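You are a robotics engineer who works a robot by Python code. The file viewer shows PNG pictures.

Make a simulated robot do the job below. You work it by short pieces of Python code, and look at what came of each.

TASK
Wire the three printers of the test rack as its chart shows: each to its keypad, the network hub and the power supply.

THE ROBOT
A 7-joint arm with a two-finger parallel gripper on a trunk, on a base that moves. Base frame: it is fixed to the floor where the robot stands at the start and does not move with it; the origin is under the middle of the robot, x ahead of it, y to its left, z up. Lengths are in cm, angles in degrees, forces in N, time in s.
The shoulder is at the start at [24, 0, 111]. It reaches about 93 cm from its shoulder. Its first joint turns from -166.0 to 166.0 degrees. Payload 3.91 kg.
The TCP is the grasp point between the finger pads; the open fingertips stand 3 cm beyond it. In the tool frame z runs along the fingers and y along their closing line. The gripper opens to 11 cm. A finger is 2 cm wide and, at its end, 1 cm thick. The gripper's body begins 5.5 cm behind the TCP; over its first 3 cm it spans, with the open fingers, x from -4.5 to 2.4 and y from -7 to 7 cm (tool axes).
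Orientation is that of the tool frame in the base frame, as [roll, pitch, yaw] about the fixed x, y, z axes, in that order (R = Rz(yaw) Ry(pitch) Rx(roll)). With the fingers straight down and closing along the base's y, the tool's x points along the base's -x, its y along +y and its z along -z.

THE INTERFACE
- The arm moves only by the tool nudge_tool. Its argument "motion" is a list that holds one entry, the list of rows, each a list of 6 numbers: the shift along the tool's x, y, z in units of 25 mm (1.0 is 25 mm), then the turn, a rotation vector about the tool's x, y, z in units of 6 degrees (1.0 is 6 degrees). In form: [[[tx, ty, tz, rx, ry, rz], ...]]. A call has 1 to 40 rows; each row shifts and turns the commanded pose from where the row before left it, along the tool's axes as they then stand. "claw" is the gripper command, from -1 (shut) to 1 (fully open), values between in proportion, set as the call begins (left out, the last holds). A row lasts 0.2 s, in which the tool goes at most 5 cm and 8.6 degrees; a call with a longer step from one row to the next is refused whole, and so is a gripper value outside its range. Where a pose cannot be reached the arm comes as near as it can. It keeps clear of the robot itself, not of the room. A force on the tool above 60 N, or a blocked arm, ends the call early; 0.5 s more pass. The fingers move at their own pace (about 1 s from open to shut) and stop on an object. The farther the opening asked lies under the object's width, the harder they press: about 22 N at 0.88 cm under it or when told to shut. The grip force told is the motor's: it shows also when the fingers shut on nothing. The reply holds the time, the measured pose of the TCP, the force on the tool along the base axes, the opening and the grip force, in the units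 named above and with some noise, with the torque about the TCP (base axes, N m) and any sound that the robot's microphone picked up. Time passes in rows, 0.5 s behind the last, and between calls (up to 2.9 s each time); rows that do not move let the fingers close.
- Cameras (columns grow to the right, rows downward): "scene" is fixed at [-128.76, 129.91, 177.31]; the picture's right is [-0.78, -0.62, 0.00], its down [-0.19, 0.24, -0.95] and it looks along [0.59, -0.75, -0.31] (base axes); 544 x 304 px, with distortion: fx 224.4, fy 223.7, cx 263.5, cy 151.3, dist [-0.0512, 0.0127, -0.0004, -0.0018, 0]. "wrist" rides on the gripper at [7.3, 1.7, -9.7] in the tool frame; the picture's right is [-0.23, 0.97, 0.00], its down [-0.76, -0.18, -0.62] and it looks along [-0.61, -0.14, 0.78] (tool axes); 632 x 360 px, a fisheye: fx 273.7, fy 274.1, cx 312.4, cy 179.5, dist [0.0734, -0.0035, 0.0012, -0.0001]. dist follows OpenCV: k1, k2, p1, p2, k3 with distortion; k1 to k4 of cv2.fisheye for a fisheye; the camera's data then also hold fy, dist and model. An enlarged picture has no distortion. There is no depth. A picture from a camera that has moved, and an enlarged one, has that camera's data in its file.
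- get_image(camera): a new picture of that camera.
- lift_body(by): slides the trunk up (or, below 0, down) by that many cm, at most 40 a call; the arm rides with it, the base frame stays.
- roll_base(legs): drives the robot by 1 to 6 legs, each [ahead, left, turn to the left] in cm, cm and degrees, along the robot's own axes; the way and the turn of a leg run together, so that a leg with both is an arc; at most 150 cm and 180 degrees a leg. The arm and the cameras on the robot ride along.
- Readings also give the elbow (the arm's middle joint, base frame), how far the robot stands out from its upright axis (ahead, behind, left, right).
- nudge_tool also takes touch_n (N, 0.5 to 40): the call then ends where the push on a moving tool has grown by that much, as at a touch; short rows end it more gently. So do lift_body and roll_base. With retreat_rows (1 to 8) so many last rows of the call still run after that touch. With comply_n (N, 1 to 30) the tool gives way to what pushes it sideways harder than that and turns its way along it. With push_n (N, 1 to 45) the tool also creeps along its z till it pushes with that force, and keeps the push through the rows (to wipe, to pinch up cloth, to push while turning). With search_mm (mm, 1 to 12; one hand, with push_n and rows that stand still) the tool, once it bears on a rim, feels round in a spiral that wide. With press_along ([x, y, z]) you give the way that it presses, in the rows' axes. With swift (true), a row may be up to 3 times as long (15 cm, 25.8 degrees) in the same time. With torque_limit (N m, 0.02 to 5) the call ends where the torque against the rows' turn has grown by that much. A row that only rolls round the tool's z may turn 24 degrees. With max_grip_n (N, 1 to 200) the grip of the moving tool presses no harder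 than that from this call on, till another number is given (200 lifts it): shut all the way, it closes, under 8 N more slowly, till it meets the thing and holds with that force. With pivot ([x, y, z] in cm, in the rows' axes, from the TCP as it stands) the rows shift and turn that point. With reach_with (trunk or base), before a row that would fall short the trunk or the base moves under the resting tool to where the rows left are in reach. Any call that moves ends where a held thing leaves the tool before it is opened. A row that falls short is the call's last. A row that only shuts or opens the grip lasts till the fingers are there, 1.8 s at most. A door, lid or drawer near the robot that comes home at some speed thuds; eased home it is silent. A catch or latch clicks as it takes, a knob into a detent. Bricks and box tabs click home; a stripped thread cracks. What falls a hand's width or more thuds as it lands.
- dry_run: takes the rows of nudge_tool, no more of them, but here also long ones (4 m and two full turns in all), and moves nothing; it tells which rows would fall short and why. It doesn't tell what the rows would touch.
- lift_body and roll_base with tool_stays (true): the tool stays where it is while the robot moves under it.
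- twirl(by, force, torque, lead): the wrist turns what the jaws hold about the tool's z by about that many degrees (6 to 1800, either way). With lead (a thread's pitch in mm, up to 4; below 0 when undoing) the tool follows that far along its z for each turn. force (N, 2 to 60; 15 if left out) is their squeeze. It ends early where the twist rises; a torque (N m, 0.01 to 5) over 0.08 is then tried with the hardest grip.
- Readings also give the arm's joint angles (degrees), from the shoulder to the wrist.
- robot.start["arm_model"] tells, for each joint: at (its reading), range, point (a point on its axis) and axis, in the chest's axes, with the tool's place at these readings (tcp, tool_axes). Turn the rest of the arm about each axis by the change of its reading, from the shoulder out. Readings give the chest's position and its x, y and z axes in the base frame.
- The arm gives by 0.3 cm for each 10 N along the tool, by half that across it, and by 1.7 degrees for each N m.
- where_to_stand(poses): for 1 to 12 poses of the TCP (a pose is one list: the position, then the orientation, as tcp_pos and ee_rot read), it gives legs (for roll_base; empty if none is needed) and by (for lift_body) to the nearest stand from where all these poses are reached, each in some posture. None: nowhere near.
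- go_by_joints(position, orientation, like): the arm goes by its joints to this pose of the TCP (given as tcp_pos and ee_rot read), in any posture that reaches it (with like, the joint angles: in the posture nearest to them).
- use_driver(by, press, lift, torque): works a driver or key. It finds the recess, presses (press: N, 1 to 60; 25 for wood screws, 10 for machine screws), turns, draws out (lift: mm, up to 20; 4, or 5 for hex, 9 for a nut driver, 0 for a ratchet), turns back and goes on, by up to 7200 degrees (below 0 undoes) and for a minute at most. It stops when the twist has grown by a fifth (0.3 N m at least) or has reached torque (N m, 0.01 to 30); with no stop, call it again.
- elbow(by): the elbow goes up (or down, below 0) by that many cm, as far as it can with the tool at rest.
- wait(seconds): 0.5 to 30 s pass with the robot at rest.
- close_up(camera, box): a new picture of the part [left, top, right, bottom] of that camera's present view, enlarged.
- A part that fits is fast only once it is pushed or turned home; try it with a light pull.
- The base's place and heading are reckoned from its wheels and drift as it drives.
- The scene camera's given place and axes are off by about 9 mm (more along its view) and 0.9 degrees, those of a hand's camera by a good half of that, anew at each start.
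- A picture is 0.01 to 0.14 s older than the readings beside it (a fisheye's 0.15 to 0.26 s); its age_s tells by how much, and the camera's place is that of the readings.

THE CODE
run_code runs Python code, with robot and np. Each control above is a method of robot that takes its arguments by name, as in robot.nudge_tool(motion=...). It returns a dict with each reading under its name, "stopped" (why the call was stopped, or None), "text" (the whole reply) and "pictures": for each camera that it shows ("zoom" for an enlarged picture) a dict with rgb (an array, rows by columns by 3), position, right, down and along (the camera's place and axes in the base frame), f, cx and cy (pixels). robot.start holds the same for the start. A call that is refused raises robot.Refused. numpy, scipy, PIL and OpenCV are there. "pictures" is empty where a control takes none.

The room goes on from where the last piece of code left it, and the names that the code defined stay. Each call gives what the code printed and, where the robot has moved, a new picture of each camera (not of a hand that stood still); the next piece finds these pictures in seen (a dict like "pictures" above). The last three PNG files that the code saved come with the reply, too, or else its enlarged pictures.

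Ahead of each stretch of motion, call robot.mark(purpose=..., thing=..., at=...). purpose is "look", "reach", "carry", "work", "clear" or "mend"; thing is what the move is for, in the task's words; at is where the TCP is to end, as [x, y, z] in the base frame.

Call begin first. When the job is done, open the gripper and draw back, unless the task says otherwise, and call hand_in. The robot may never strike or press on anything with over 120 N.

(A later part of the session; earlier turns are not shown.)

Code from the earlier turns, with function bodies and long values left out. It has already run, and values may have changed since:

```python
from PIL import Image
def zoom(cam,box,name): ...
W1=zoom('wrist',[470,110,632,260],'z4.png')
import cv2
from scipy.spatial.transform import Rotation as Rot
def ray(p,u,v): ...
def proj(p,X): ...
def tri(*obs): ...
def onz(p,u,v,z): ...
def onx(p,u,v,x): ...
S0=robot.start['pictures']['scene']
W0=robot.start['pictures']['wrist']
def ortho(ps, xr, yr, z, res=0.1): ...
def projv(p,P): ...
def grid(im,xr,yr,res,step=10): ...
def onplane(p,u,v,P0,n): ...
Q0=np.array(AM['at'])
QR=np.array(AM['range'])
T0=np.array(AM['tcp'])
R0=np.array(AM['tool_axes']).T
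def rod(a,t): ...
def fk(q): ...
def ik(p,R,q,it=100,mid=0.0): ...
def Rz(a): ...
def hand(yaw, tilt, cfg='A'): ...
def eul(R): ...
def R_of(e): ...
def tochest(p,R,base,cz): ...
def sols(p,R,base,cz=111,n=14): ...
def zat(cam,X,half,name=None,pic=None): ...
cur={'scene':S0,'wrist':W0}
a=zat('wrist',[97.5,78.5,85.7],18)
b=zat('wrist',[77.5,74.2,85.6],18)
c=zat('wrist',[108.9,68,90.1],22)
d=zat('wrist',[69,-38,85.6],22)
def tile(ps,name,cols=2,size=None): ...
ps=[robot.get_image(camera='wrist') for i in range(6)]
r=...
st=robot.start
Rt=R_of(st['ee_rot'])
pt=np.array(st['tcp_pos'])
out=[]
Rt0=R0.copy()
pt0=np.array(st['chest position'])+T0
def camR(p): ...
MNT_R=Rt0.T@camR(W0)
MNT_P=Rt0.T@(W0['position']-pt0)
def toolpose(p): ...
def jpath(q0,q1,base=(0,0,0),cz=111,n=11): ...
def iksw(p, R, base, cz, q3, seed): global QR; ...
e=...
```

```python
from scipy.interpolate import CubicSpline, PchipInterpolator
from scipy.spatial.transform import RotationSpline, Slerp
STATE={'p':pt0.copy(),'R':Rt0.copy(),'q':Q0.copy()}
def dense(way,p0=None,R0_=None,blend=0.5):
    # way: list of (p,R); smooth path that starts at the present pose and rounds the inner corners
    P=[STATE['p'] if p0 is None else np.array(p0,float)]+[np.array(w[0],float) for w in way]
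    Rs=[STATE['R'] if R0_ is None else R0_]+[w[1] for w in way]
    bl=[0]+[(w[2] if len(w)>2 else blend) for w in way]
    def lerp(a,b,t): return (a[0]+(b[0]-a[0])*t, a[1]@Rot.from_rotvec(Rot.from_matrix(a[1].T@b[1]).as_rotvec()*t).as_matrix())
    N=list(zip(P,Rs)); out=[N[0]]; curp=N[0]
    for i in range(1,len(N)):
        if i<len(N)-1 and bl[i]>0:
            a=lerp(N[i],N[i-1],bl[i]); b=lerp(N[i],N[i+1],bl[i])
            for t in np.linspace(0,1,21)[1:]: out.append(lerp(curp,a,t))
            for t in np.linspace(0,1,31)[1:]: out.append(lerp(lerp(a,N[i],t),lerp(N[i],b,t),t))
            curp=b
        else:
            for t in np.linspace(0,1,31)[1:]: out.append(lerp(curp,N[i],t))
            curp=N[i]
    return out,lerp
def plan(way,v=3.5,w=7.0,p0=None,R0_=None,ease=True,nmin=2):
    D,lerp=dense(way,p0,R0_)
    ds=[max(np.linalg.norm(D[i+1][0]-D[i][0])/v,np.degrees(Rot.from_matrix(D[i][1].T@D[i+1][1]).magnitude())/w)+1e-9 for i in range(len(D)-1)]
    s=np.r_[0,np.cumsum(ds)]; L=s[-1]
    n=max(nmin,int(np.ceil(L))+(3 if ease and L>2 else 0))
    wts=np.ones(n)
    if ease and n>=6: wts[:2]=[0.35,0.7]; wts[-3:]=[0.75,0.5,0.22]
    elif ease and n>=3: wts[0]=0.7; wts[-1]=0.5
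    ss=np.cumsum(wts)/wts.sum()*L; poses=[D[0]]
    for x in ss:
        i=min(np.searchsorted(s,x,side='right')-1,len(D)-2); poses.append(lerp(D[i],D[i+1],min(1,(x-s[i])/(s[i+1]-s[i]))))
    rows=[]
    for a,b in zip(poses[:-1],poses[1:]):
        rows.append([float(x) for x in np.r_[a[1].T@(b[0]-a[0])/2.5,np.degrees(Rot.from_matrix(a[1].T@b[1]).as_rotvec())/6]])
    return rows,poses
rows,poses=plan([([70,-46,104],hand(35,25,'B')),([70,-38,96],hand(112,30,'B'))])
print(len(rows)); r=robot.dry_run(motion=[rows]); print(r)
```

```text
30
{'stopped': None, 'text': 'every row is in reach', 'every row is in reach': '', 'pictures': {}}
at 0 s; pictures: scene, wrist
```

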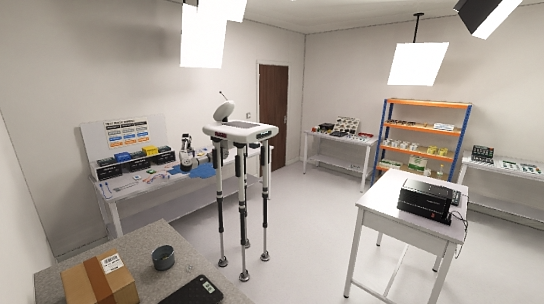

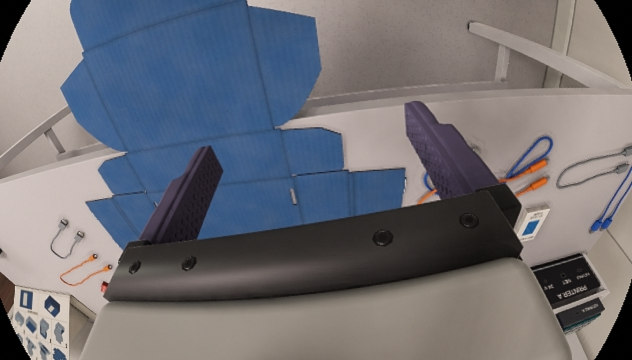

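```python
LOG=[]
def upd(r,show=True):
    global cur
    if 'wrist' in r.get('pictures',{}): w=r['pictures']['wrist']
    else: w=robot.get_image(camera='wrist')['pictures']['wrist']
    cur['wrist']=w
    if 'scene' in r.get('pictures',{}): cur['scene']=r['pictures']['scene']
    p,R=toolpose(w); STATE.update(p=p,R=R,q=np.array(r['joint angles']),r=r,base=np.array(r['robot x, y, heading']),cz=r['chest position'][2])
    LOG.append((r['time_s'],p,R,r['tcp_pos'],r['ee_rot'],r['joint angles'],r['chest position'],r['robot x, y, heading']))
    if show: print('t',r['time_s'],'stop',r['stopped'],'| p',p,'read',r['tcp_pos'],'rot',eul(R),'| F',r['ft_force'],'T',r['ft_torque'],'| grip',r['grip_width'],r['grasp_force'],'\n   q',r['joint angles'],'elbow',r['elbow'],'base',r['robot x, y, heading'],'cz',r['chest position'][2], [l for l in r['text'].split('\n') if 'sound' in l or 'click' in l or 'short' in l])
    return r
def claw_for(w): return float(np.clip(w/11*2-1,-1,1))
def go(way,width=None,v=3.5,w=7.0,hold=0,check=True,**kw):
    rows,poses=plan(way,v,w); rows=rows+[[0.]*6]*hold
    if width is not None: kw['claw']=claw_for(width)
    if check and len(rows)<=40:
        d=robot.dry_run(motion=[rows])
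        if 'every row is in reach' not in d['text']: print('DRY:',d['text']); return None
    for i in range(0,len(rows),40):
        r=robot.nudge_tool(motion=[rows[i:i+40]],**kw)
        if r['stopped']: break
    upd(r); STATE['want']=poses[-1]
    print('   err',STATE['p']-poses[-1][0],np.degrees(Rot.from_matrix(STATE['R']@poses[-1][1].T).as_rotvec()))
    return r
robot.mark(purpose='reach',thing='grey keypad cable for printer C',at=[70,-38,88])
r=go([([66,-28,108],hand(15,25,'B'))],width=4.5)
print(r['text'])
```

```text
t 3.8 stop None | p [ 66.11 -28.15 108.13] read [66.04, -28.09, 108.22] rot [ 179.86   24.89 -165.03] | F [0.8, -0.4, -0.6] T [0.0, -0.04, 0.0] | grip 4.46 0.0 
   q [-16.3, 113.8, 82.9, 108.2, -91.1, -96.8, -106.8] elbow [56.54, 5.9, 125.97] base [-0.07, 0.14, -0.0] cz 110.98 []
   err [ 0.11 -0.15  0.13] [0.1  0.14 0.04]
time_s: 3.8
tcp_pos: [66.04, -28.09, 108.22]
ee_rot: [179.8, 24.9, -165.2]
ft_force: [0.8, -0.4, -0.6]
ft_torque: [0.0, -0.04, 0.0]
grip_width: 4.46
grasp_force: 0.0
joint angles: [-16.3, 113.8, 82.9, 108.2, -91.1, -96.8, -106.8]
elbow: [56.54, 5.9, 125.97]
joints allow a turn about the tool's z of: [280.0, -60.0]
trunk travel left (down, up): [-62.5, 5.7]
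robot x, y, heading: [-0.07, 0.14, -0.0]
stands out: [68.8, 34.0, 34.0, 35.1]
chest position: [13.96, 0.05, 110.98]
chest axes: [[1.0, 0.0, 0.0001], [0.0, 1.0, 0.0001], [-0.0001, -0.0001, 1.0]]
at 4 s; pictures: scene, wrist
```

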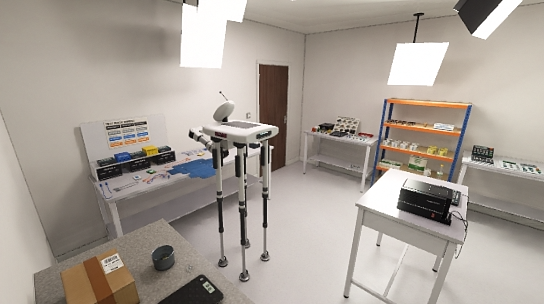

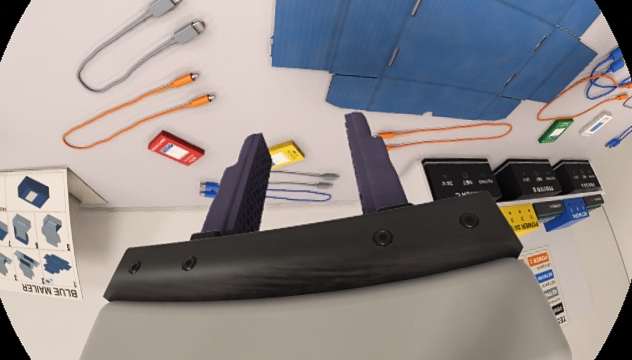

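```python
import time
def snap(boxes=None):
    t=time.time(); w=cur['wrist']; tiles=[]
    if boxes is None:
        boxes=[[x,y,x+110,y+110] for x in (0,104,208,312,416,522) for y in (0,100,200) if not (y==200 and 100<x<400)]
    for b in boxes: tiles.append(robot.close_up(camera='wrist',box=b)['pictures']['zoom'])
    return {'w':w,'tiles':tiles,'p':STATE['p'].copy(),'R':STATE['R'].copy(),'base':STATE.get('base')}
t=time.time(); SN={}; SN[1]=snap(); print(time.time()-t)
print([(round(z['f']),z['along'].round(2).tolist()) for z in SN[1]['tiles'][:4]],cur['wrist']['along'])
xr=(50,130);yr=(-85,65)
Image.fromarray(grid(ortho([SN[1]['w']]+SN[1]['tiles'],xr,yr,85.5,0.1),xr,yr,0.1)).save('o1.png')
a=robot.close_up(camera='scene',box=[135,135,215,185])['pictures']['zoom']; Image.fromarray(a['rgb']).save('z1.png')
```

```text
24.01215386390686
[(343, [0.89, 0.09, -0.46]), (648, [0.89, 0.09, -0.46]), (307, [0.89, 0.09, -0.46]), (945, [0.89, 0.09, -0.46])] [ 0.89  0.09 -0.46]
at 4 s; pictures: o1.png, z1.png
```

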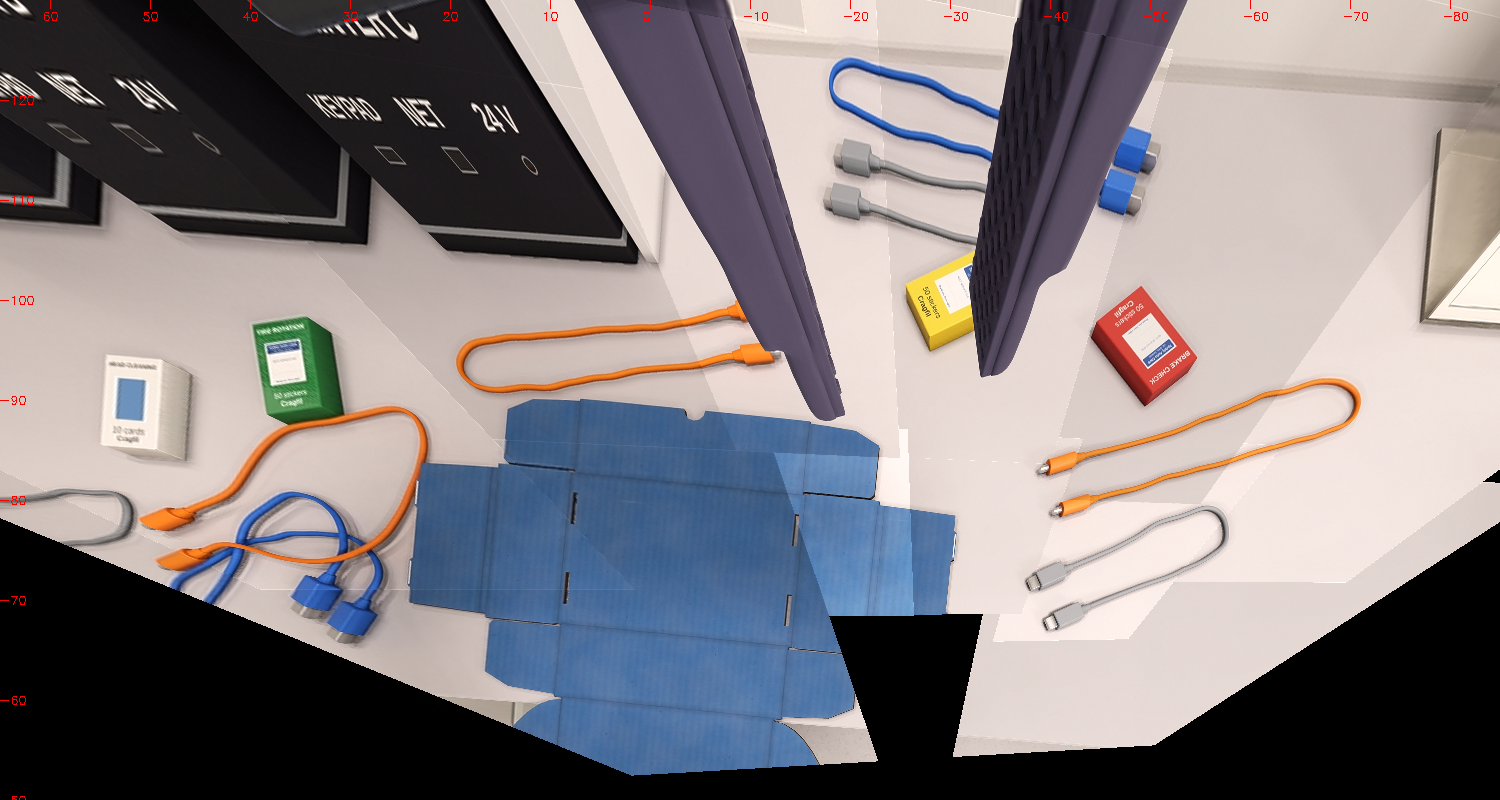

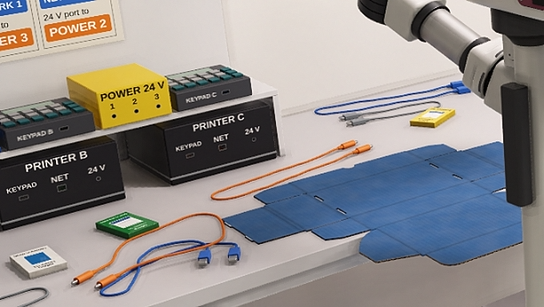

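```python
out=[];FZ=[]
for sy in (-1,1):
    z=zat('wrist',STATE['p']+STATE['R']@[0,sy*2.4,2.0],40); FZ.append(z); out.append(z['rgb'])
tile(out,'z1.png')
c1=zat('wrist',[70.5,-40.5,85.5],45); c2=zat('wrist',[104.2,12.3,90.5],30)
tile([c1,c2],'z2.png')
sc=zat('scene',[45,0,85],22,'z3.png')
```

```text
at 4 s; pictures: z1.png, z2.png, z3.png
```

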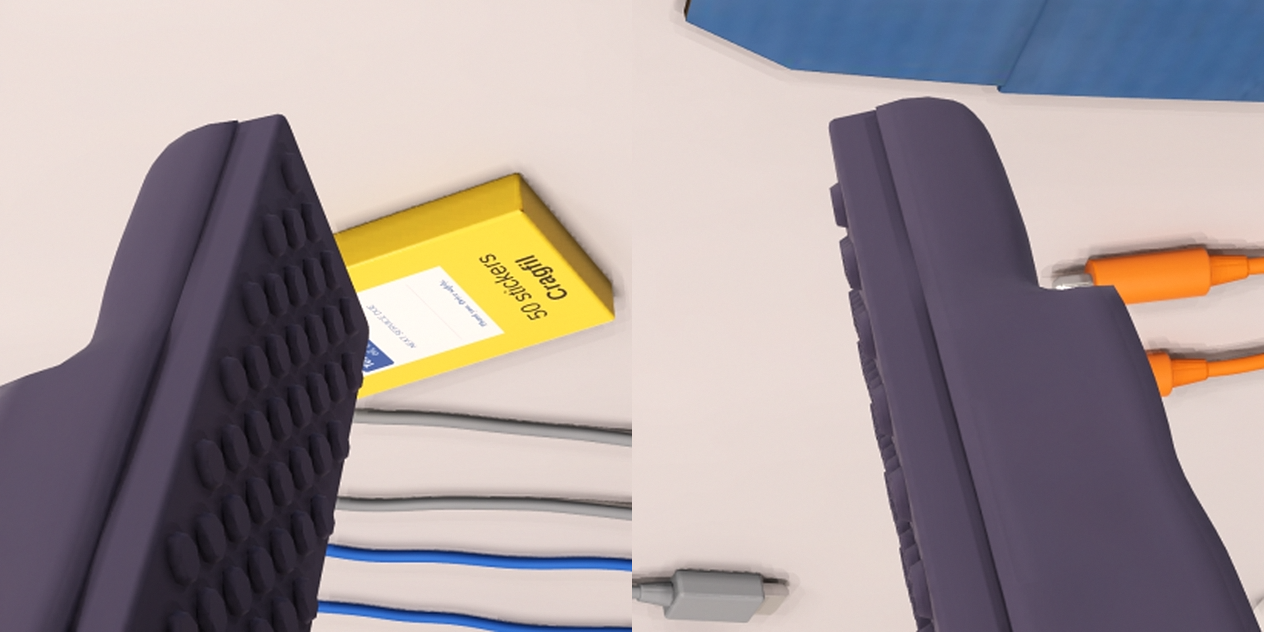

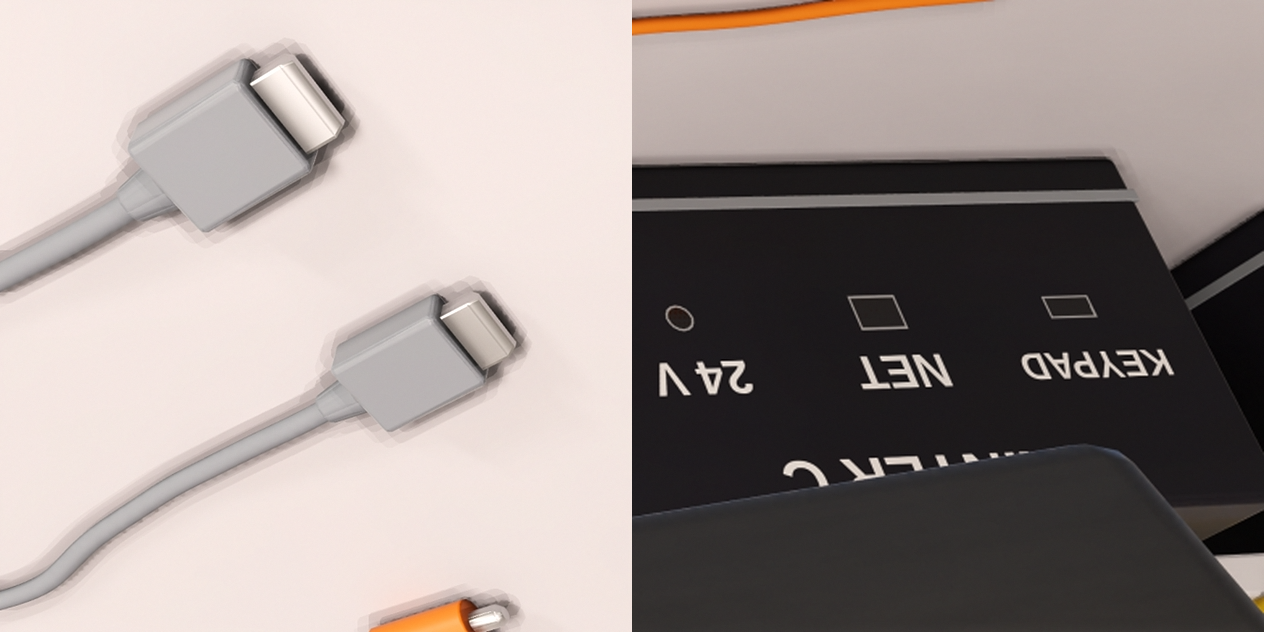

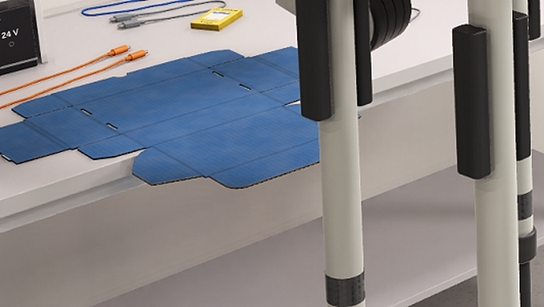

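```python
c3=zat('wrist',[89,52,86],14); c4=zat('wrist',[108.9,68,90.1],12)
tile([c3,c4,W1,c],'z1.png')
for uv in [(150,184),(228,187),(133,158),(330,165)]: print(onz(sc,*uv,85.3))
```

```text
[49.23 17.98 85.3 ]
[39.87 11.82 85.3 ]
[58.85 14.22 85.3 ]
[34.49 -1.92 85.3 ]
at 4 s; pictures: z1.png
```

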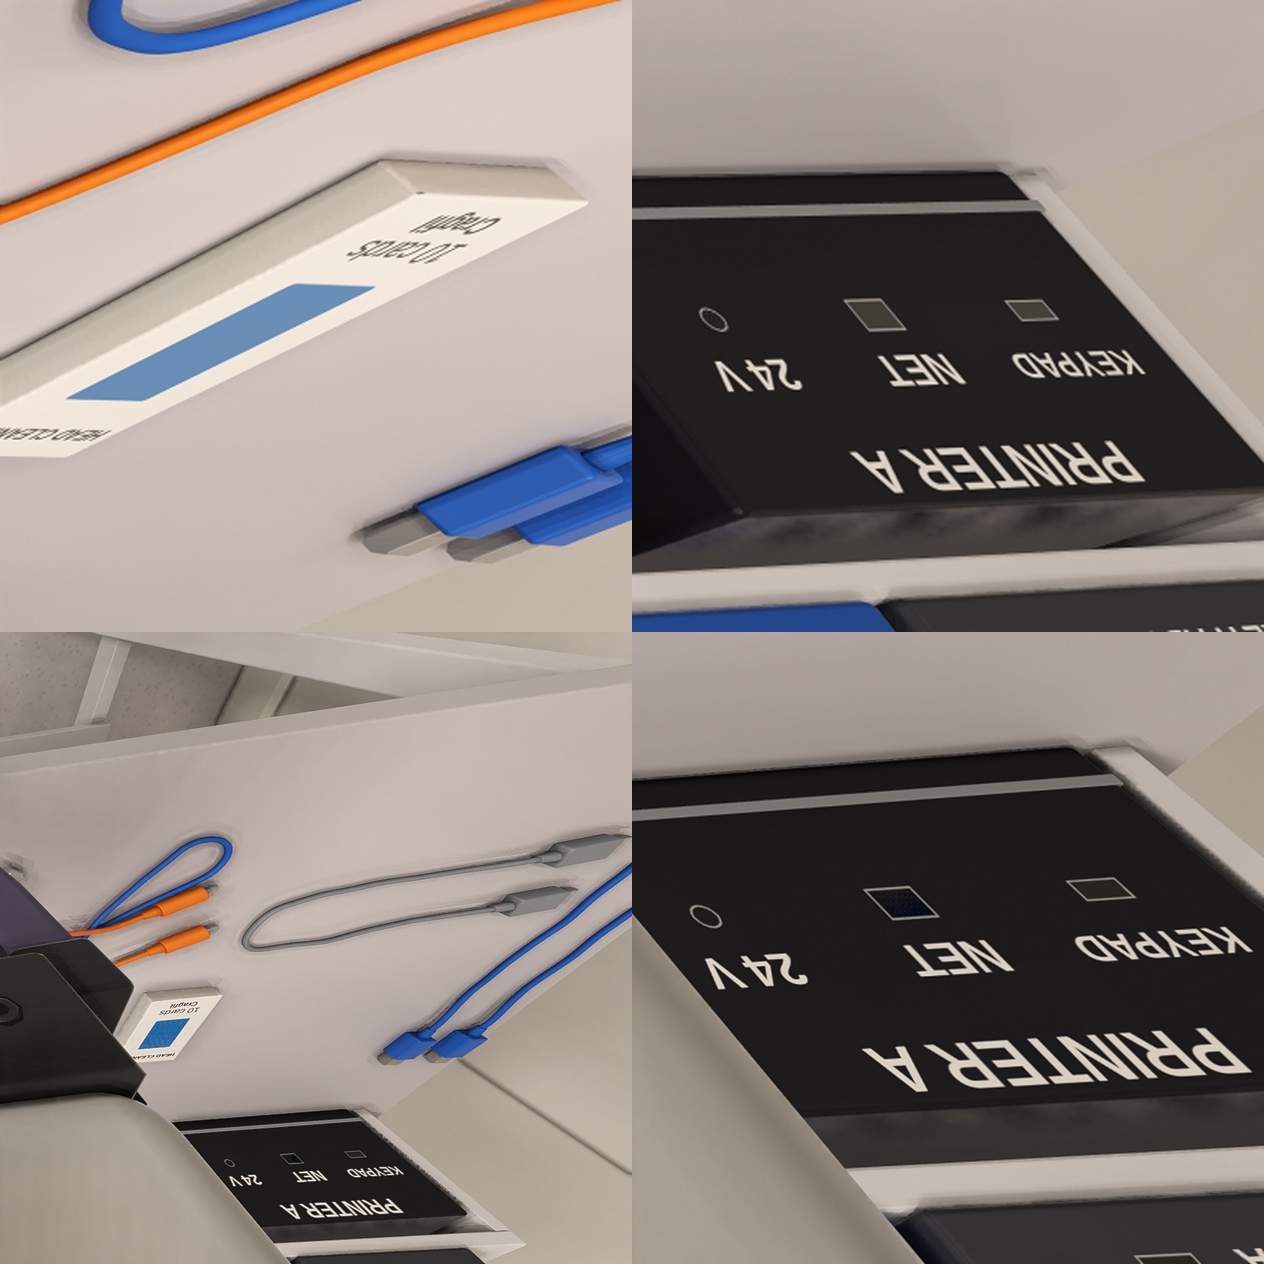

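```python
from scipy.optimize import least_squares
def camray(p,u,v):
    o,d=ray(p,u,v); return camR(p).T@d
FING=[]  # (ray in camera, sx, sy, opening)
for p,u,v,sx,sy,o in [(F0,366,91,1,-1,11),(F0,467,278,-1,-1,11),(F2,119,126,1,1,11),(F2,122,346,-1,1,11),(FZ[0],283,113,1,-1,4.48),(FZ[0],369,333,-1,-1,4.48),(FZ[1],197,118,1,1,4.48)]:
    FING.append((camray(p,u,v),sx,sy,o))
OBS=[]  # (name, tool p, tool R, ray in camera, sigma in rad)
def addobs(name,p,u,v,spx=1.0):
    tp,tR=toolpose(p); d=camray(p,u,v); OBS.append((name,tp,tR,d,max(spx*d[2]**1.5/p['f'],0.0002)))
for nm,o1,o2 in [('A24@0',(c4,81,320),(c,74,284)),('An@0',(c4,243,315),(c,270,271)),('Ak@0',(c4,399,310),(c,469,257)),
   ('w1',(c3,296,283),(W1,155,388)),('w2',(c3,376,287),(W1,183,386)),('w3',(c3,143,401),(W1,168,416)),('w4',(c3,66,399),(W1,139,417))]:
    addobs(nm,*o1); addobs(nm,*o2)
for nm,o1,o2 in [('g1',(c1,240,85),(d,823-632,893-632)),('g2',(c1,309,165),(d,898-632,925-632)),('g3',(c1,133,150),(d,785-632,937-632)),('g4',(c1,207,232),(d,858-632,965-632)),
   ('g5',(c1,428,320),(d,1035-632,980-632)),('g6',(c1,484,377),(d,1103-632,1008-632)),('g7',(c1,337,372),(d,993-632,1025-632)),('g8',(c1,392,432),(d,1060-632,1050-632))]:
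    addobs(nm,*o1,3); addobs(nm,*o2,3)
CAL={'P':MNT_P.copy(),'R':MNT_R.copy()}
def tri_obs(os_,P,Rm):
    A=np.zeros((3,3));b=np.zeros(3)
    for nm,tp,tR,dd,s in os_:
        o=tp+tR@P; w=tR@Rm@dd; M=np.eye(3)-np.outer(w,w); A+=M;b+=M@o
    return np.linalg.solve(A,b)
def bundle(verbose=True,spose=0.02,sang=0.0004):
    names=sorted({o[0] for o in OBS if sum(x[0]==o[0] for x in OBS)>1})
    X0=np.array([tri_obs([o for o in OBS if o[0]==n_],CAL['P'],CAL['R']) for n_ in names])
    use=[o for o in OBS if o[0] in names]
    views=[]; vi=[]
    for o in use:
        k=[i for i,v in enumerate(views) if np.allclose(v,o[1],atol=1e-6)]
        if not k: views.append(o[1]); k=[len(views)-1]
        vi.append(k[0])
    nv=len(views); ni=[names.index(o[0]) for o in use]
    TP=np.array([o[1] for o in use]); TR=np.array([o[2] for o in use]); DD=np.array([o[3] for o in use]); SS=np.array([o[4] for o in use])
    E1=np.cross(DD,[0,1,0]); E1/=np.linalg.norm(E1,axis=1)[:,None]; E2=np.cross(DD,E1)
    def f(x,full=False):
        P=MNT_P+x[:3]; Rm=MNT_R@Rot.from_rotvec(x[3:6]).as_matrix(); r=[x[:3]/0.4,x[3:6]/0.01,[(x[6]-1)/0.05,(x[7]-0.05)/0.05,(x[8]-3)/0.03]]
        fr=[]
        for dd,sx,sy,o in FING:
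            v=Rm.T@(np.array([sx*x[6],sy*(o/2+x[7]),x[8]])-P); v/=np.linalg.norm(v); fr.append((v-dd)/0.002)
        V=x[9:9+6*nv].reshape(nv,6); X=x[9+6*nv:].reshape(-1,3)
        Rv=Rot.from_rotvec(V[:,3:]).as_matrix()[vi]@TR
        o=TP+V[vi,:3]+Rv@P; v=np.einsum('nji,nj->ni',Rv@Rm,X[ni]-o); v/=np.linalg.norm(v,axis=1)[:,None]
        e=np.stack([(v*E1).sum(1),(v*E2).sum(1)],1)/SS[:,None]
        if full: return P,Rm,np.array(fr),e,V,X
        return np.concatenate(r+fr+[e.ravel(),(V[:,:3]/spose).ravel(),(V[:,3:]/sang).ravel()])
    x0=np.r_[CAL['P']-MNT_P,Rot.from_matrix(MNT_R.T@CAL['R']).as_rotvec(),1,0.05,3,np.zeros(6*nv),X0.ravel()]
    s=least_squares(f,x0,loss='soft_l1',f_scale=2,x_scale='jac')
    P,Rm,fr,e,V,X=f(s.x,True); CAL.update(P=P,R=Rm)
    sd=np.sqrt(np.diag(np.linalg.inv(s.jac.T@s.jac)))
    print('dP',s.x[:3].round(3).tolist(),'sd',sd[:3].round(3).tolist(),'dR deg',np.degrees(s.x[3:6]),'sd',np.degrees(sd[3:6]),'finger',s.x[6:9],'rms',np.sqrt((e**2).mean()).round(2),'fing res',np.abs(fr).max(1).round(1))
    if verbose:
        for i,n_ in enumerate(names): print(' ',n_,X[i],np.abs(e[np.array(ni)==i]).max(1).round(1))
        print('view corr',np.c_[V[:,:3],np.degrees(V[:,3:])].round(3).tolist())
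    return dict(zip(names,X))
def cal(p):
    if p.get('model')=='radial' or p.get('cal') or np.linalg.norm(p['position']-S0['position'])<1: return p
    tp,tR=toolpose(p); M=tR@CAL['R']; q=dict(p); q.update(position=tp+tR@CAL['P'],right=M[:,0],down=M[:,1],along=M[:,2],cal=True); return q
PTS=bundle()
```

```text
dP [0.084, 0.269, -0.631] sd [0.096, 0.087, 0.101] dR deg [0.39 0.17 0.03] sd [0.31 0.33 0.14] finger [0.99 0.07 3.  ] rms 0.51 fing res [0.9 0.2 0.8 0.4 0.6 0.1 0.6]
  A24@0 [109.25  63.53  89.4 ] [0.8 0.8]
  Ak@0 [110.23  75.78  89.35] [0.6 0.5]
  An@0 [109.73  69.66  89.38] [0. 0.]
  g1 [ 67.18 -40.92  85.31] [0.3 0.3]
  g2 [ 68.52 -40.33  85.26] [1.  1.4]
  g3 [ 68.25 -43.35  85.32] [0.6 0.8]
  g4 [ 69.65 -42.8   85.24] [0.  0.1]
  g5 [ 71.32 -39.27  85.14] [0.9 1. ]
  g6 [ 72.59 -38.54  85.14] [0.2 0.2]
  g7 [ 72.36 -41.53  85.33] [0.2 0.2]
  g8 [ 73.74 -40.97  85.25] [0.6 0.6]
  w1 [87.43 51.95 85.64] [0.3 1.1]
  w2 [87.45 54.09 85.85] [0.3 1.4]
  w3 [91.76 54.33 85.66] [0.3 1.1]
  w4 [91.67 51.93 85.54] [0.  0.1]
view corr [[-0.0, 0.0, -0.008, -0.014, 0.005, 0.01], [0.0, -0.0, 0.008, 0.005, -0.008, -0.01]]
at 4 s; pictures: none, as the robot has not moved
```

```python
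xr=(45,130);yr=(-70,30)
Image.fromarray(grid(ortho([cal(SN[1]['w'])]+[cal(t) for t in SN[1]['tiles']],xr,yr,84.5,0.1),xr,yr,0.1,5)).save('o1.png')
xr=(30,80);yr=(-70,30)
Image.fromarray(grid(ortho([cal(W0)],xr,yr,84.4,0.1),xr,yr,0.1,5)).save('o2.png')
def tipose(tip,R): return np.array(tip)-3*R[:,2]
def reach(p,R,base,cz=111,seed=None):
    pc,Rc=tochest(p,R,base,cz); q,e,pts=ik(pc,Rc,STATE['q'] if seed is None else seed,150,mid=0.2)
    return q.round(0),round(e,2),(Rz(base[2])@(pts[3]+[14.1,0,cz])+[base[0],base[1],0]).round(0)
for base in [(19,-35,0),(20,-35,0)]:
    R=hand(-100,30,'B'); print(base,reach(tipose([112,-47.5,85],R),R,base))
    R=hand(-4.8,30,'B'); print('  Cn',reach(tipose([103.5,12.5,89.4],R),R,base))
print(robot.where_to_stand(poses=[[*tipose([112,-47.5,85],hand(-100,30,'B')),*eul(hand(-100,30,'B'))],[*tipose([103.5,12.5,89.4],R),*eul(R)]])['text'])
```

```text
(19, -35, 0) (array([ -15.,   81.,   73.,   32., -101.,  -88.,   85.]), np.float64(0.0), array([ 78., -29., 106.]))
  Cn (array([-68.,  82.,  75.,  48., -88., -69.,  29.]), np.float64(0.0), array([ 60.,  -3., 107.]))
(20, -35, 0) (array([ -18.,   80.,   75.,   39., -101.,  -87.,   81.]), np.float64(0.0), array([ 79., -27., 105.]))
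  Cn (array([-70.,  82.,  75.,  51., -88., -69.,  28.]), np.float64(0.0), array([ 59.,  -3., 107.]))
legs: [[30.0, -37.5, 0.0], [0.0, 0.0, 15.0]]
by: 0.0
at 4 s; pictures: scene, wrist, o1.png, o2.png
```

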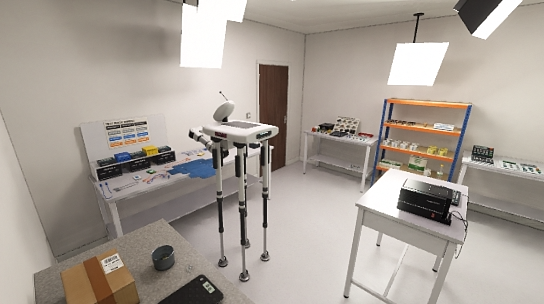

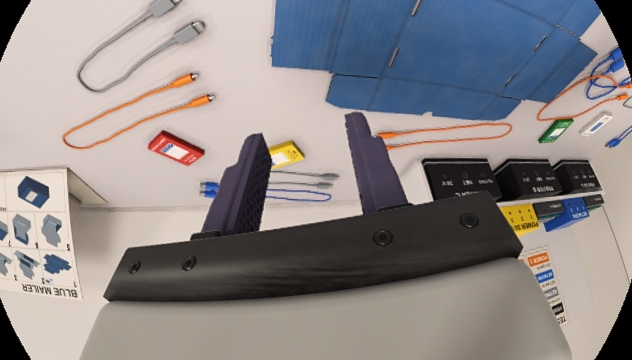

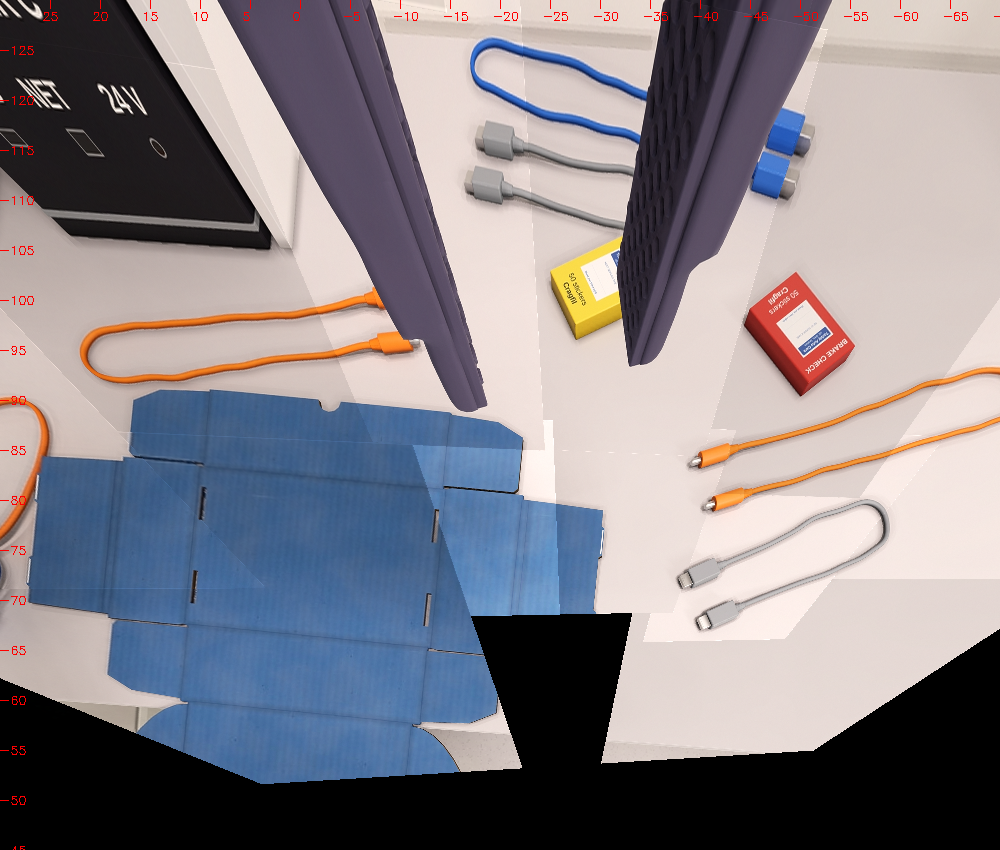

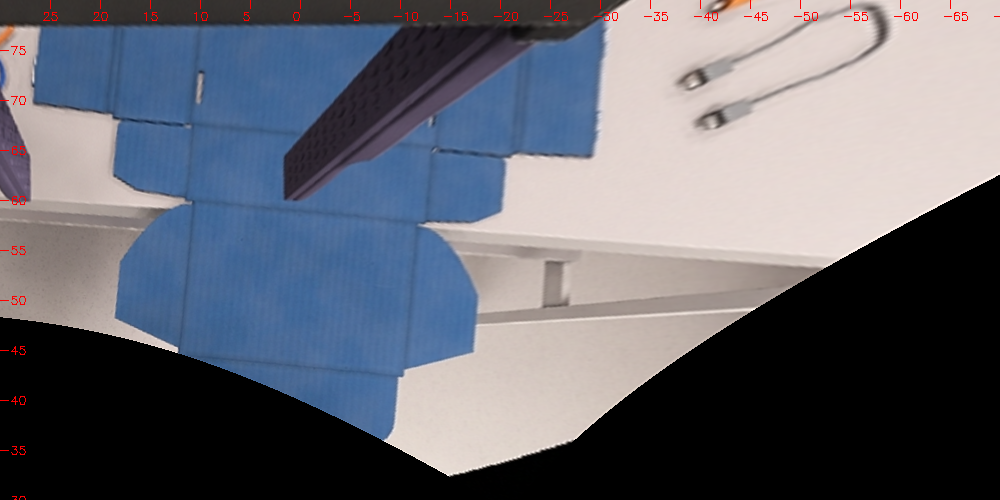

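```python
robot.mark(purpose='reach',thing='blue network cable for printer C',at=[112,-46,87.5])
r=robot.roll_base(legs=[[9,-29,0],[10.5,-6,0]]); upd(r); print(r['text'])
```

```text
t 7.9 stop None | p [ 85.06 -62.82 108.02] read [85.09, -62.8, 108.12] rot [ 179.86   24.97 -165.29] | F [-0.4, -0.3, 0.4] T [-0.01, -0.02, 0.02] | grip 4.46 0.0 
   q [-16.4, 113.8, 82.8, 108.3, -91.0, -96.7, -106.8] elbow [75.72, -28.89, 125.41] base [19.33, -34.86, -0.3] cz 110.88 []
time_s: 7.9
tcp_pos: [85.09, -62.8, 108.12]
ee_rot: [179.9, 24.9, -165.3]
ft_force: [-0.4, -0.3, 0.4]
ft_torque: [-0.01, -0.02, 0.02]
grip_width: 4.46
grasp_force: 0.0
joint angles: [-16.4, 113.8, 82.8, 108.3, -91.0, -96.7, -106.8]
elbow: [75.72, -28.89, 125.41]
trunk travel left (down, up): [-62.4, 5.8]
robot x, y, heading: [19.33, -34.86, -0.3]
stands out: [68.8, 34.0, 34.0, 35.1]
chest position: [33.13, -34.65, 110.88]
chest axes: [[1.0, -0.0013, 0.0004], [0.0013, 1.0, -0.0002], [-0.0004, 0.0002, 1.0]]
at 8 s; pictures: scene, wrist
```

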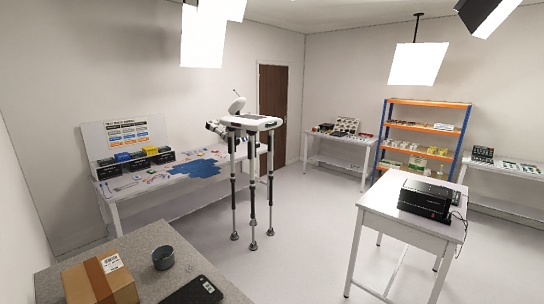

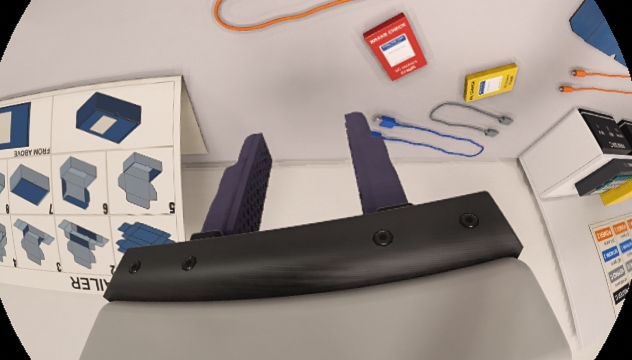

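```python
def zw(X,rad,name=None):
    # enlarged wrist picture round the point X, rad cm to each side
    p=cal(cur['wrist']); X=np.array(X,float); dv=X-p['position']; dv/=np.linalg.norm(dv)
    a=np.cross(dv,[0.3,0.5,0.8]); a/=np.linalg.norm(a); b=np.cross(dv,a)
    uv=np.array([proj(p,X+rad*(np.cos(t)*a+np.sin(t)*b)) for t in np.linspace(0,6.28,12)])
    lo=uv.min(0);hi=uv.max(0); c_=(lo+hi)/2; h=max((hi-lo).max()/2,8)
    box=[max(0,c_[0]-h),max(0,c_[1]-h),min(632,c_[0]+h),min(360,c_[1]+h)]
    z=robot.close_up(camera='wrist',box=[float(x) for x in box])['pictures']['zoom']
    if name: Image.fromarray(z['rgb']).save(name)
    return z
def rect(p,X,up,right,half,res):
    hv,hh=(half,half) if np.isscalar(half) else half
    a=np.arange(-round(hv/res),round(hv/res)+1)*res; b=np.arange(-round(hh/res),round(hh/res)+1)*res
    P=np.array(X,float)-a[:,None,None]*np.array(up,float)+b[None,:,None]*np.array(right,float)
    uv,ok=projv(cal(p),P)
    im=cv2.remap(p['rgb'],uv[...,0].astype(np.float32),uv[...,1].astype(np.float32),cv2.INTER_CUBIC); im[~ok]=0
    return im
UPX=np.array([1.,0,0]); RTY=np.array([0,-1.,0]); UZ=np.array([0,0,1.])
TPL={}
def prep(im,s=1.2):
    g=cv2.GaussianBlur(im.astype(np.float32),(0,0),s); return g-cv2.GaussianBlur(g,(0,0),10)
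def newmark(name,p,X,up,right,half,res=0.02):
    TPL[name]=dict(im=rect(p,X,up,right,half,res),X=np.array(X,float),up=np.array(up),right=np.array(right),half=half,res=res)
    return proj(cal(p),X)
def track(name,p,X=None,search=1.5):
    t=TPL[name]; X=t['X'] if X is None else np.array(X,float)
    im=rect(p,X,t['up'],t['right'],np.array(t['half'])+search if not np.isscalar(t['half']) else t['half']+search,t['res'])
    m=cv2.matchTemplate(prep(im),prep(t['im']),cv2.TM_CCOEFF_NORMED); _,sc_,_,(j,i)=cv2.minMaxLoc(m)
    di=dj=0
    if 0<i<m.shape[0]-1 and 0<j<m.shape[1]-1:
        di=0.5*(m[i-1,j]-m[i+1,j])/(m[i-1,j]-2*m[i,j]+m[i+1,j]); dj=0.5*(m[i,j-1]-m[i,j+1])/(m[i,j-1]-2*m[i,j]+m[i,j+1])
    Y=X-(i+di-(m.shape[0]-1)/2)*t['res']*t['up']+(j+dj-(m.shape[1]-1)/2)*t['res']*t['right']
    return Y,proj(cal(p),Y),sc_
V2={'red':zw([96.5,-50,85.6],5),'yel':zw([101.5,-30,85.6],5),'blue':zw([113,-47,85],4),'C':zw([105,13,89.4],9)}
tile([rect(V2['red'],[96.5,-50,85.6],UPX,RTY,5,0.02),rect(V2['yel'],[101.5,-30,85.6],UPX,RTY,5,0.02),V2['blue'],V2['C']],'z1.png')
```

```text
at 8 s; pictures: z1.png
```

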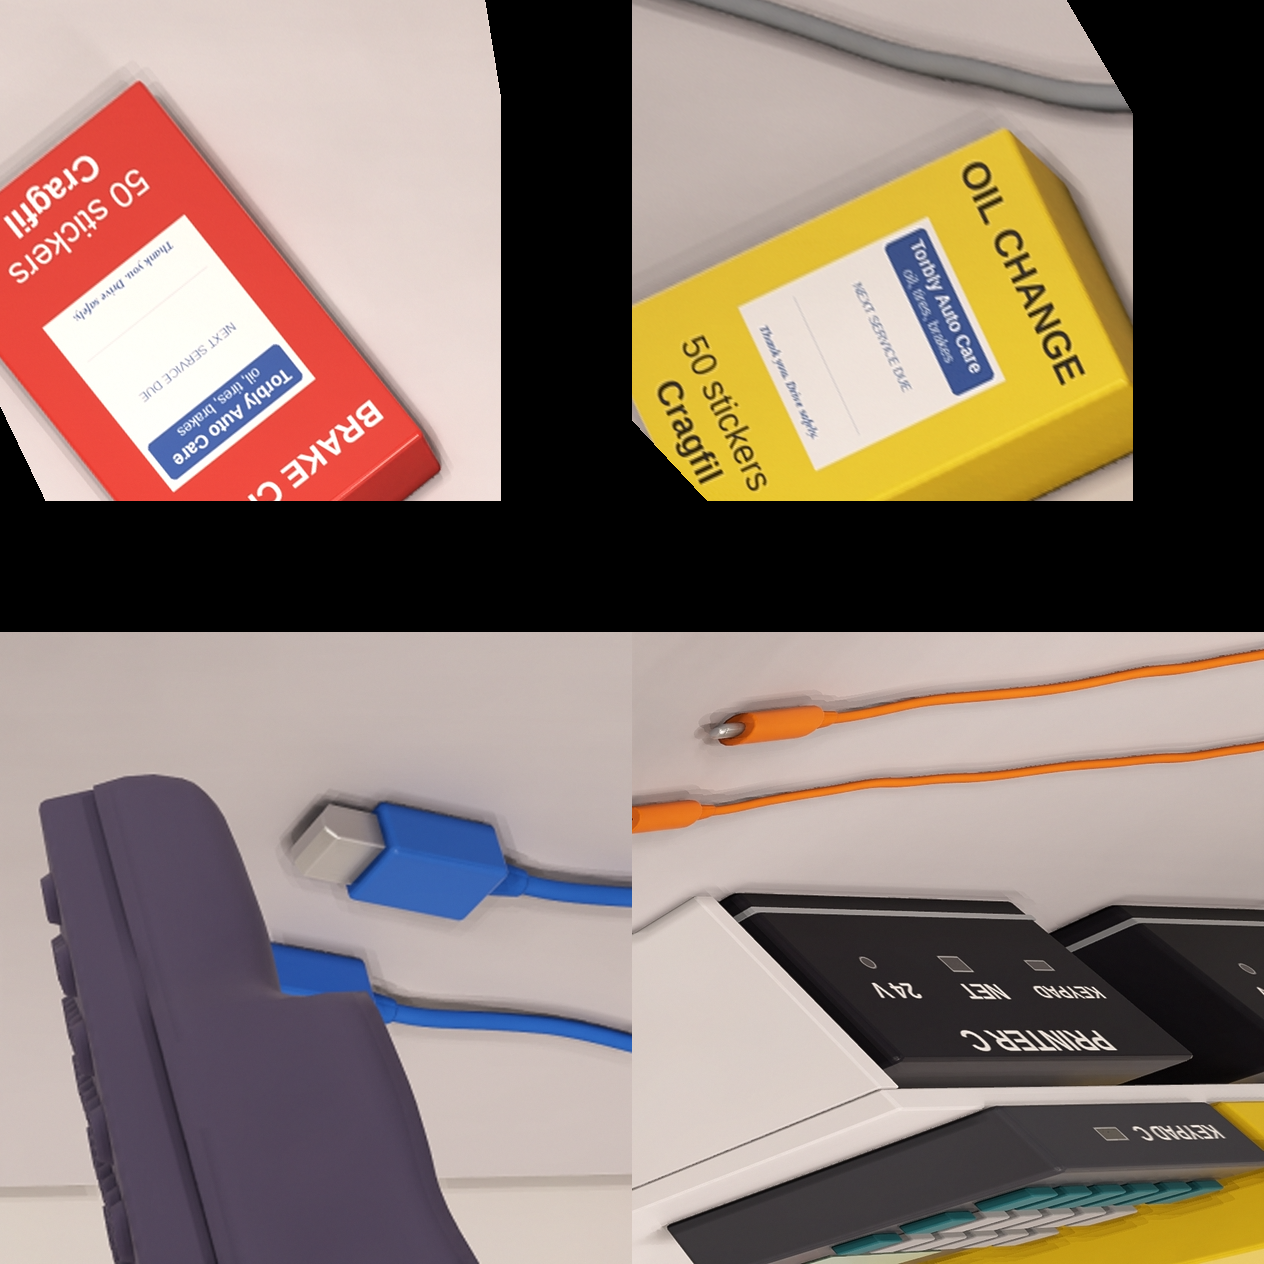

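```python
pb=cal(V2['blue'])
cs=np.array([onz(pb,u,v,85.85) for u,v in [(384,214),(507,239),(463,287),(350,264)]]); print(cs)
ctr=cs.mean(0); dv=(cs[0]+cs[3]-cs[1]-cs[2])/2; psi=np.degrees(np.arctan2(dv[1],dv[0])); print(ctr,psi,np.linalg.norm(dv))
R=hand(psi,30,'B'); tip=np.r_[ctr[:2],85.0]
pre=tipose(tip,R)-4.5*R[:,2]
print(pre,reach(pre,R,STATE['base'],STATE['cz']))
r=go([([100,-48,104],hand(-50,27,'B')),(pre,R)],width=3.6)
```

```text
[[108.56 -46.97  85.85]
 [109.48 -44.2   85.85]
 [110.94 -44.62  85.85]
 [110.03 -47.22  85.85]]
[109.75 -45.75  85.85] -108.819880185495 2.8352093513886696
[110.96 -42.2   91.5 ] (array([ -19.,   84.,   74.,   34., -104.,  -95.,   92.]), np.float64(0.0), array([ 79., -27., 108.]))
t 12.4 stop None | p [111.06 -42.13  91.5 ] read [110.96, -42.39, 91.53] rot [-179.83   30.25   71.18] | F [0.5, -0.2, -0.4] T [0.01, -0.01, 0.02] | grip 3.56 0.1 
   q [-17.2, 84.3, 75.1, 31.7, -104.5, -95.3, 93.2] elbow [78.47, -27.46, 108.49] base [19.36, -34.88, -0.3] cz 111.14 []
   err [0.09 0.08 0.  ] [-0.19  0.22 -0.08]
at 12 s; pictures: scene, wrist
```

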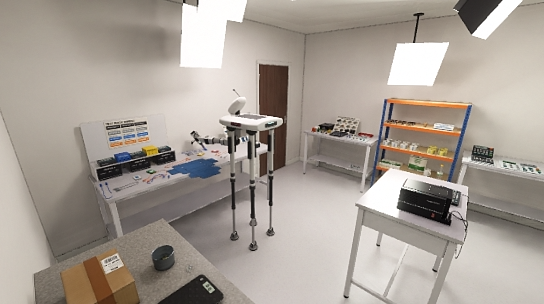

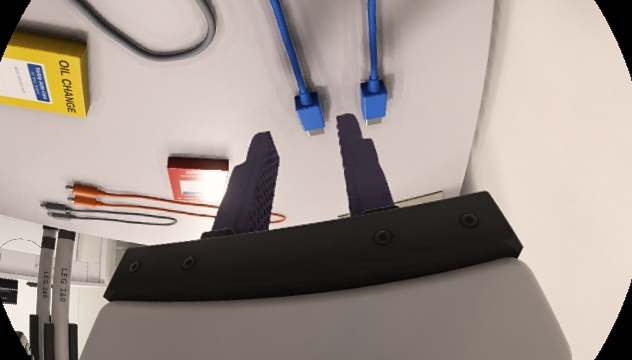

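```python
redc=np.array([96.5-(352-250)*0.02,-50-(180-250)*0.02,85.6]); yelc=np.array([101.5-(345-250)*0.02,-30-(240-250)*0.02,85.6])
V3={'red':zw(redc,4),'yel':zw(yelc,4),'blue':zw(ctr-[0,0,0.5],3.0),'fing':zw(STATE['p']+STATE['R']@[0,0,3],3)}
for nm,k,X in [('red@1','red',redc),('yel@1','yel',yelc)]:
    uv=newmark(nm,V2[k],X,UPX,RTY,1.5); addobs(nm,V2[k],*uv)
    Y,uv,s=track(nm,V3[k]); print(nm,Y-X,s); globals()['tmp_'+k]=uv
tile([rect(V3['red'],redc,UPX,RTY,5,0.02),rect(V3['yel'],yelc,UPX,RTY,5,0.02),V3['blue'],V3['fing']],'z1.png')
```

```text
red@1 [-0.81 -0.61  0.  ] 0.7035324573516846
yel@1 [-0.54 -0.33  0.  ] 0.8651376366615295
at 12 s; pictures: z1.png
```

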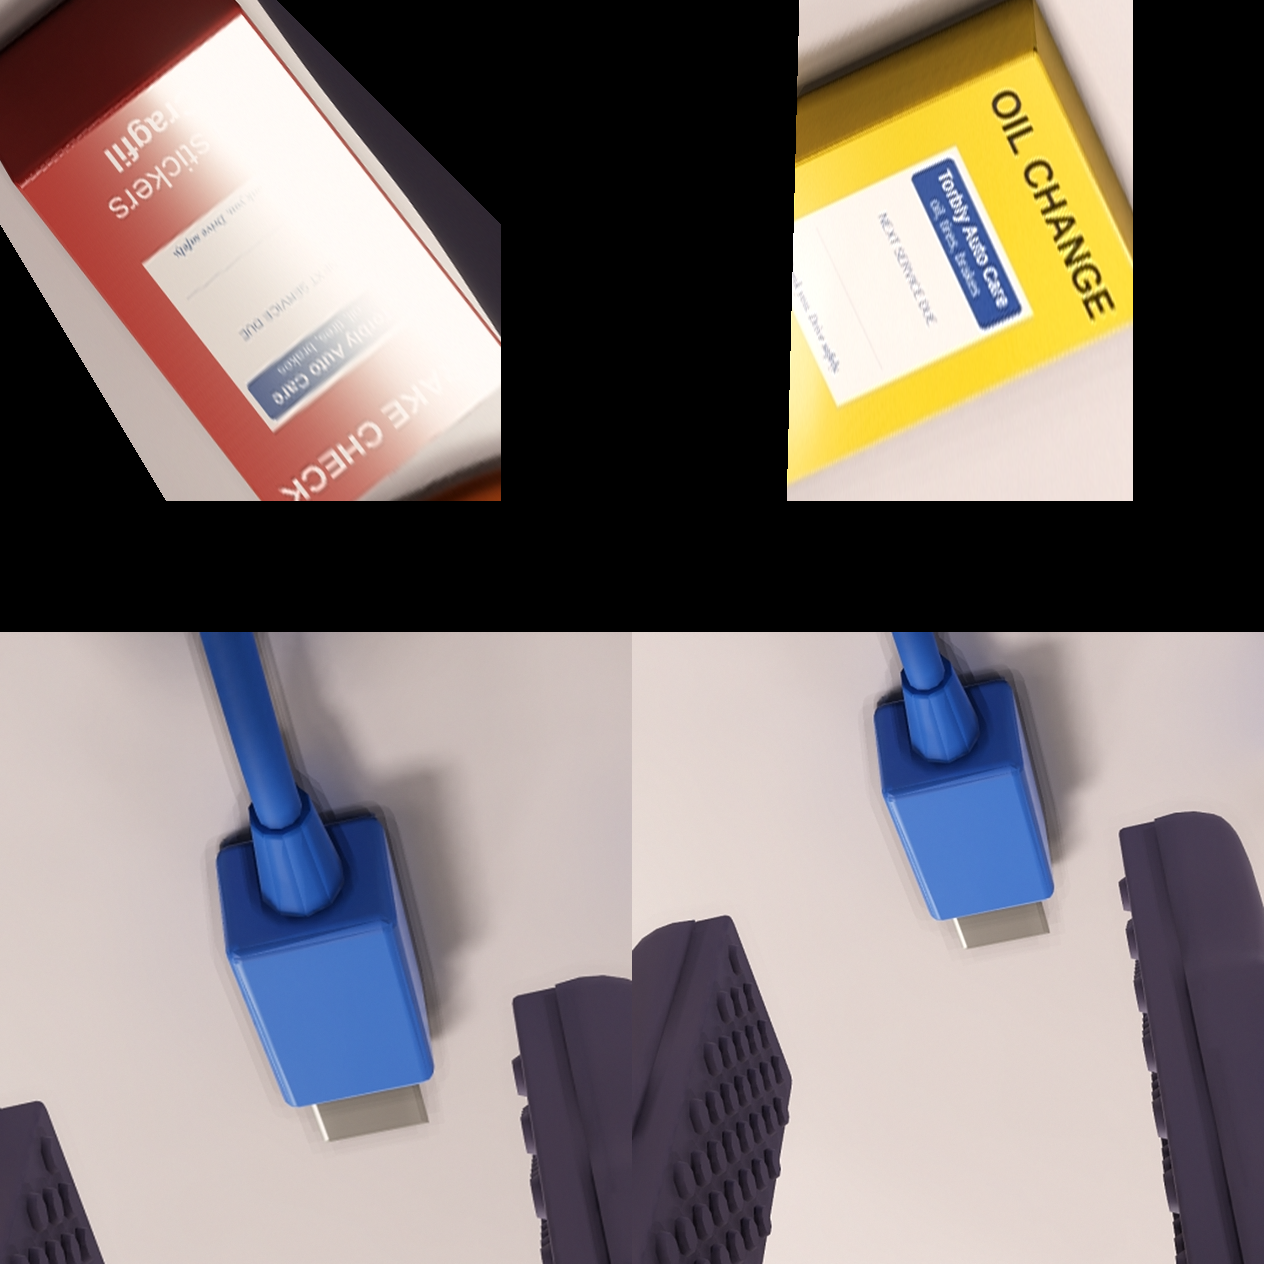

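```python
addobs('red@1',V3['red'],*tmp_red,2); addobs('yel@1',V3['yel'],*tmp_yel,1.5)
FING+= [(camray(V3['fing'],731-632,914-632),1,-1,3.58),(camray(V3['fing'],793-632,1080-632),-1,-1,3.58),(camray(V3['fing'],1119-632,828-632),1,1,3.58)]
for nm,o1,o2 in [('bt1',(338,211),(329,509)),('bt2',(305,248),(428,490)),('b_fl',(384,214),(289,476)),('b_fr',(350,264),(434,447)),('b_rl',(507,239),(232,326)),('b_rr',(463,287),(393,294))]:
    addobs(nm,V2['blue'],*o1,2.5); addobs(nm,V3['blue'],*o2,3)
PTS=bundle()
```

```text
dP [0.118, 0.302, -0.543] sd [0.051, 0.025, 0.077] dR deg [ 0.1   0.09 -0.02] sd [0.1  0.06 0.07] finger [0.98 0.06 3.  ] rms 0.72 fing res [1.  0.5 1.  0.5 0.7 0.3 0.8 0.6 0.5 0.4]
  A24@0 [109.61  63.65  89.39] [0.7 0.8]
  Ak@0 [110.63  75.97  89.31] [0.4 0.3]
  An@0 [110.11  69.81  89.36] [0.1 0.1]
  b_fl [108.64 -47.03  85.96] [0.6 0.5]
  b_fr [110.13 -47.37  86.04] [1.  0.7]
  b_rl [109.61 -44.38  86.04] [1.4 0.9]
  b_rr [111.03 -44.83  86.09] [1.7 1. ]
  bt1 [108.58 -47.96  85.9 ] [0.3 0.2]
  bt2 [109.62 -48.33  85.91] [0.5 0.4]
  g1 [ 67.21 -40.84  85.55] [0.2 0.3]
  g2 [ 68.54 -40.26  85.49] [1.  1.4]
  g3 [ 68.26 -43.25  85.57] [0.6 0.8]
  g4 [ 69.65 -42.71  85.5 ] [0.1 0.2]
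  g5 [ 71.33 -39.22  85.38] [0.7 0.8]
  g6 [ 72.6  -38.5   85.37] [0. 0.]
  g7 [ 72.35 -41.45  85.58] [0. 0.]
  g8 [ 73.74 -40.9   85.5 ] [0.3 0.4]
  red@1 [ 94.35 -48.81  85.97] [1.1 4. ]
  w1 [87.73 52.03 85.54] [0.3 1.2]
  w2 [87.76 54.19 85.74] [0.3 1.5]
  w3 [92.07 54.42 85.58] [0.3 1. ]
  w4 [91.97 52.   85.47] [0.  0.2]
  yel@1 [ 99.54 -30.2   85.89] [0.4 0.8]
view corr [[0.003, 0.001, -0.011, -0.032, 0.008, 0.017], [-0.003, -0.001, 0.011, 0.016, -0.012, -0.021], [0.002, -0.001, 0.003, -0.001, -0.004, -0.01], [-0.002, 0.001, -0.003, 0.002, 0.002, 0.009]]
at 12 s; pictures: none, as the robot has not moved
```

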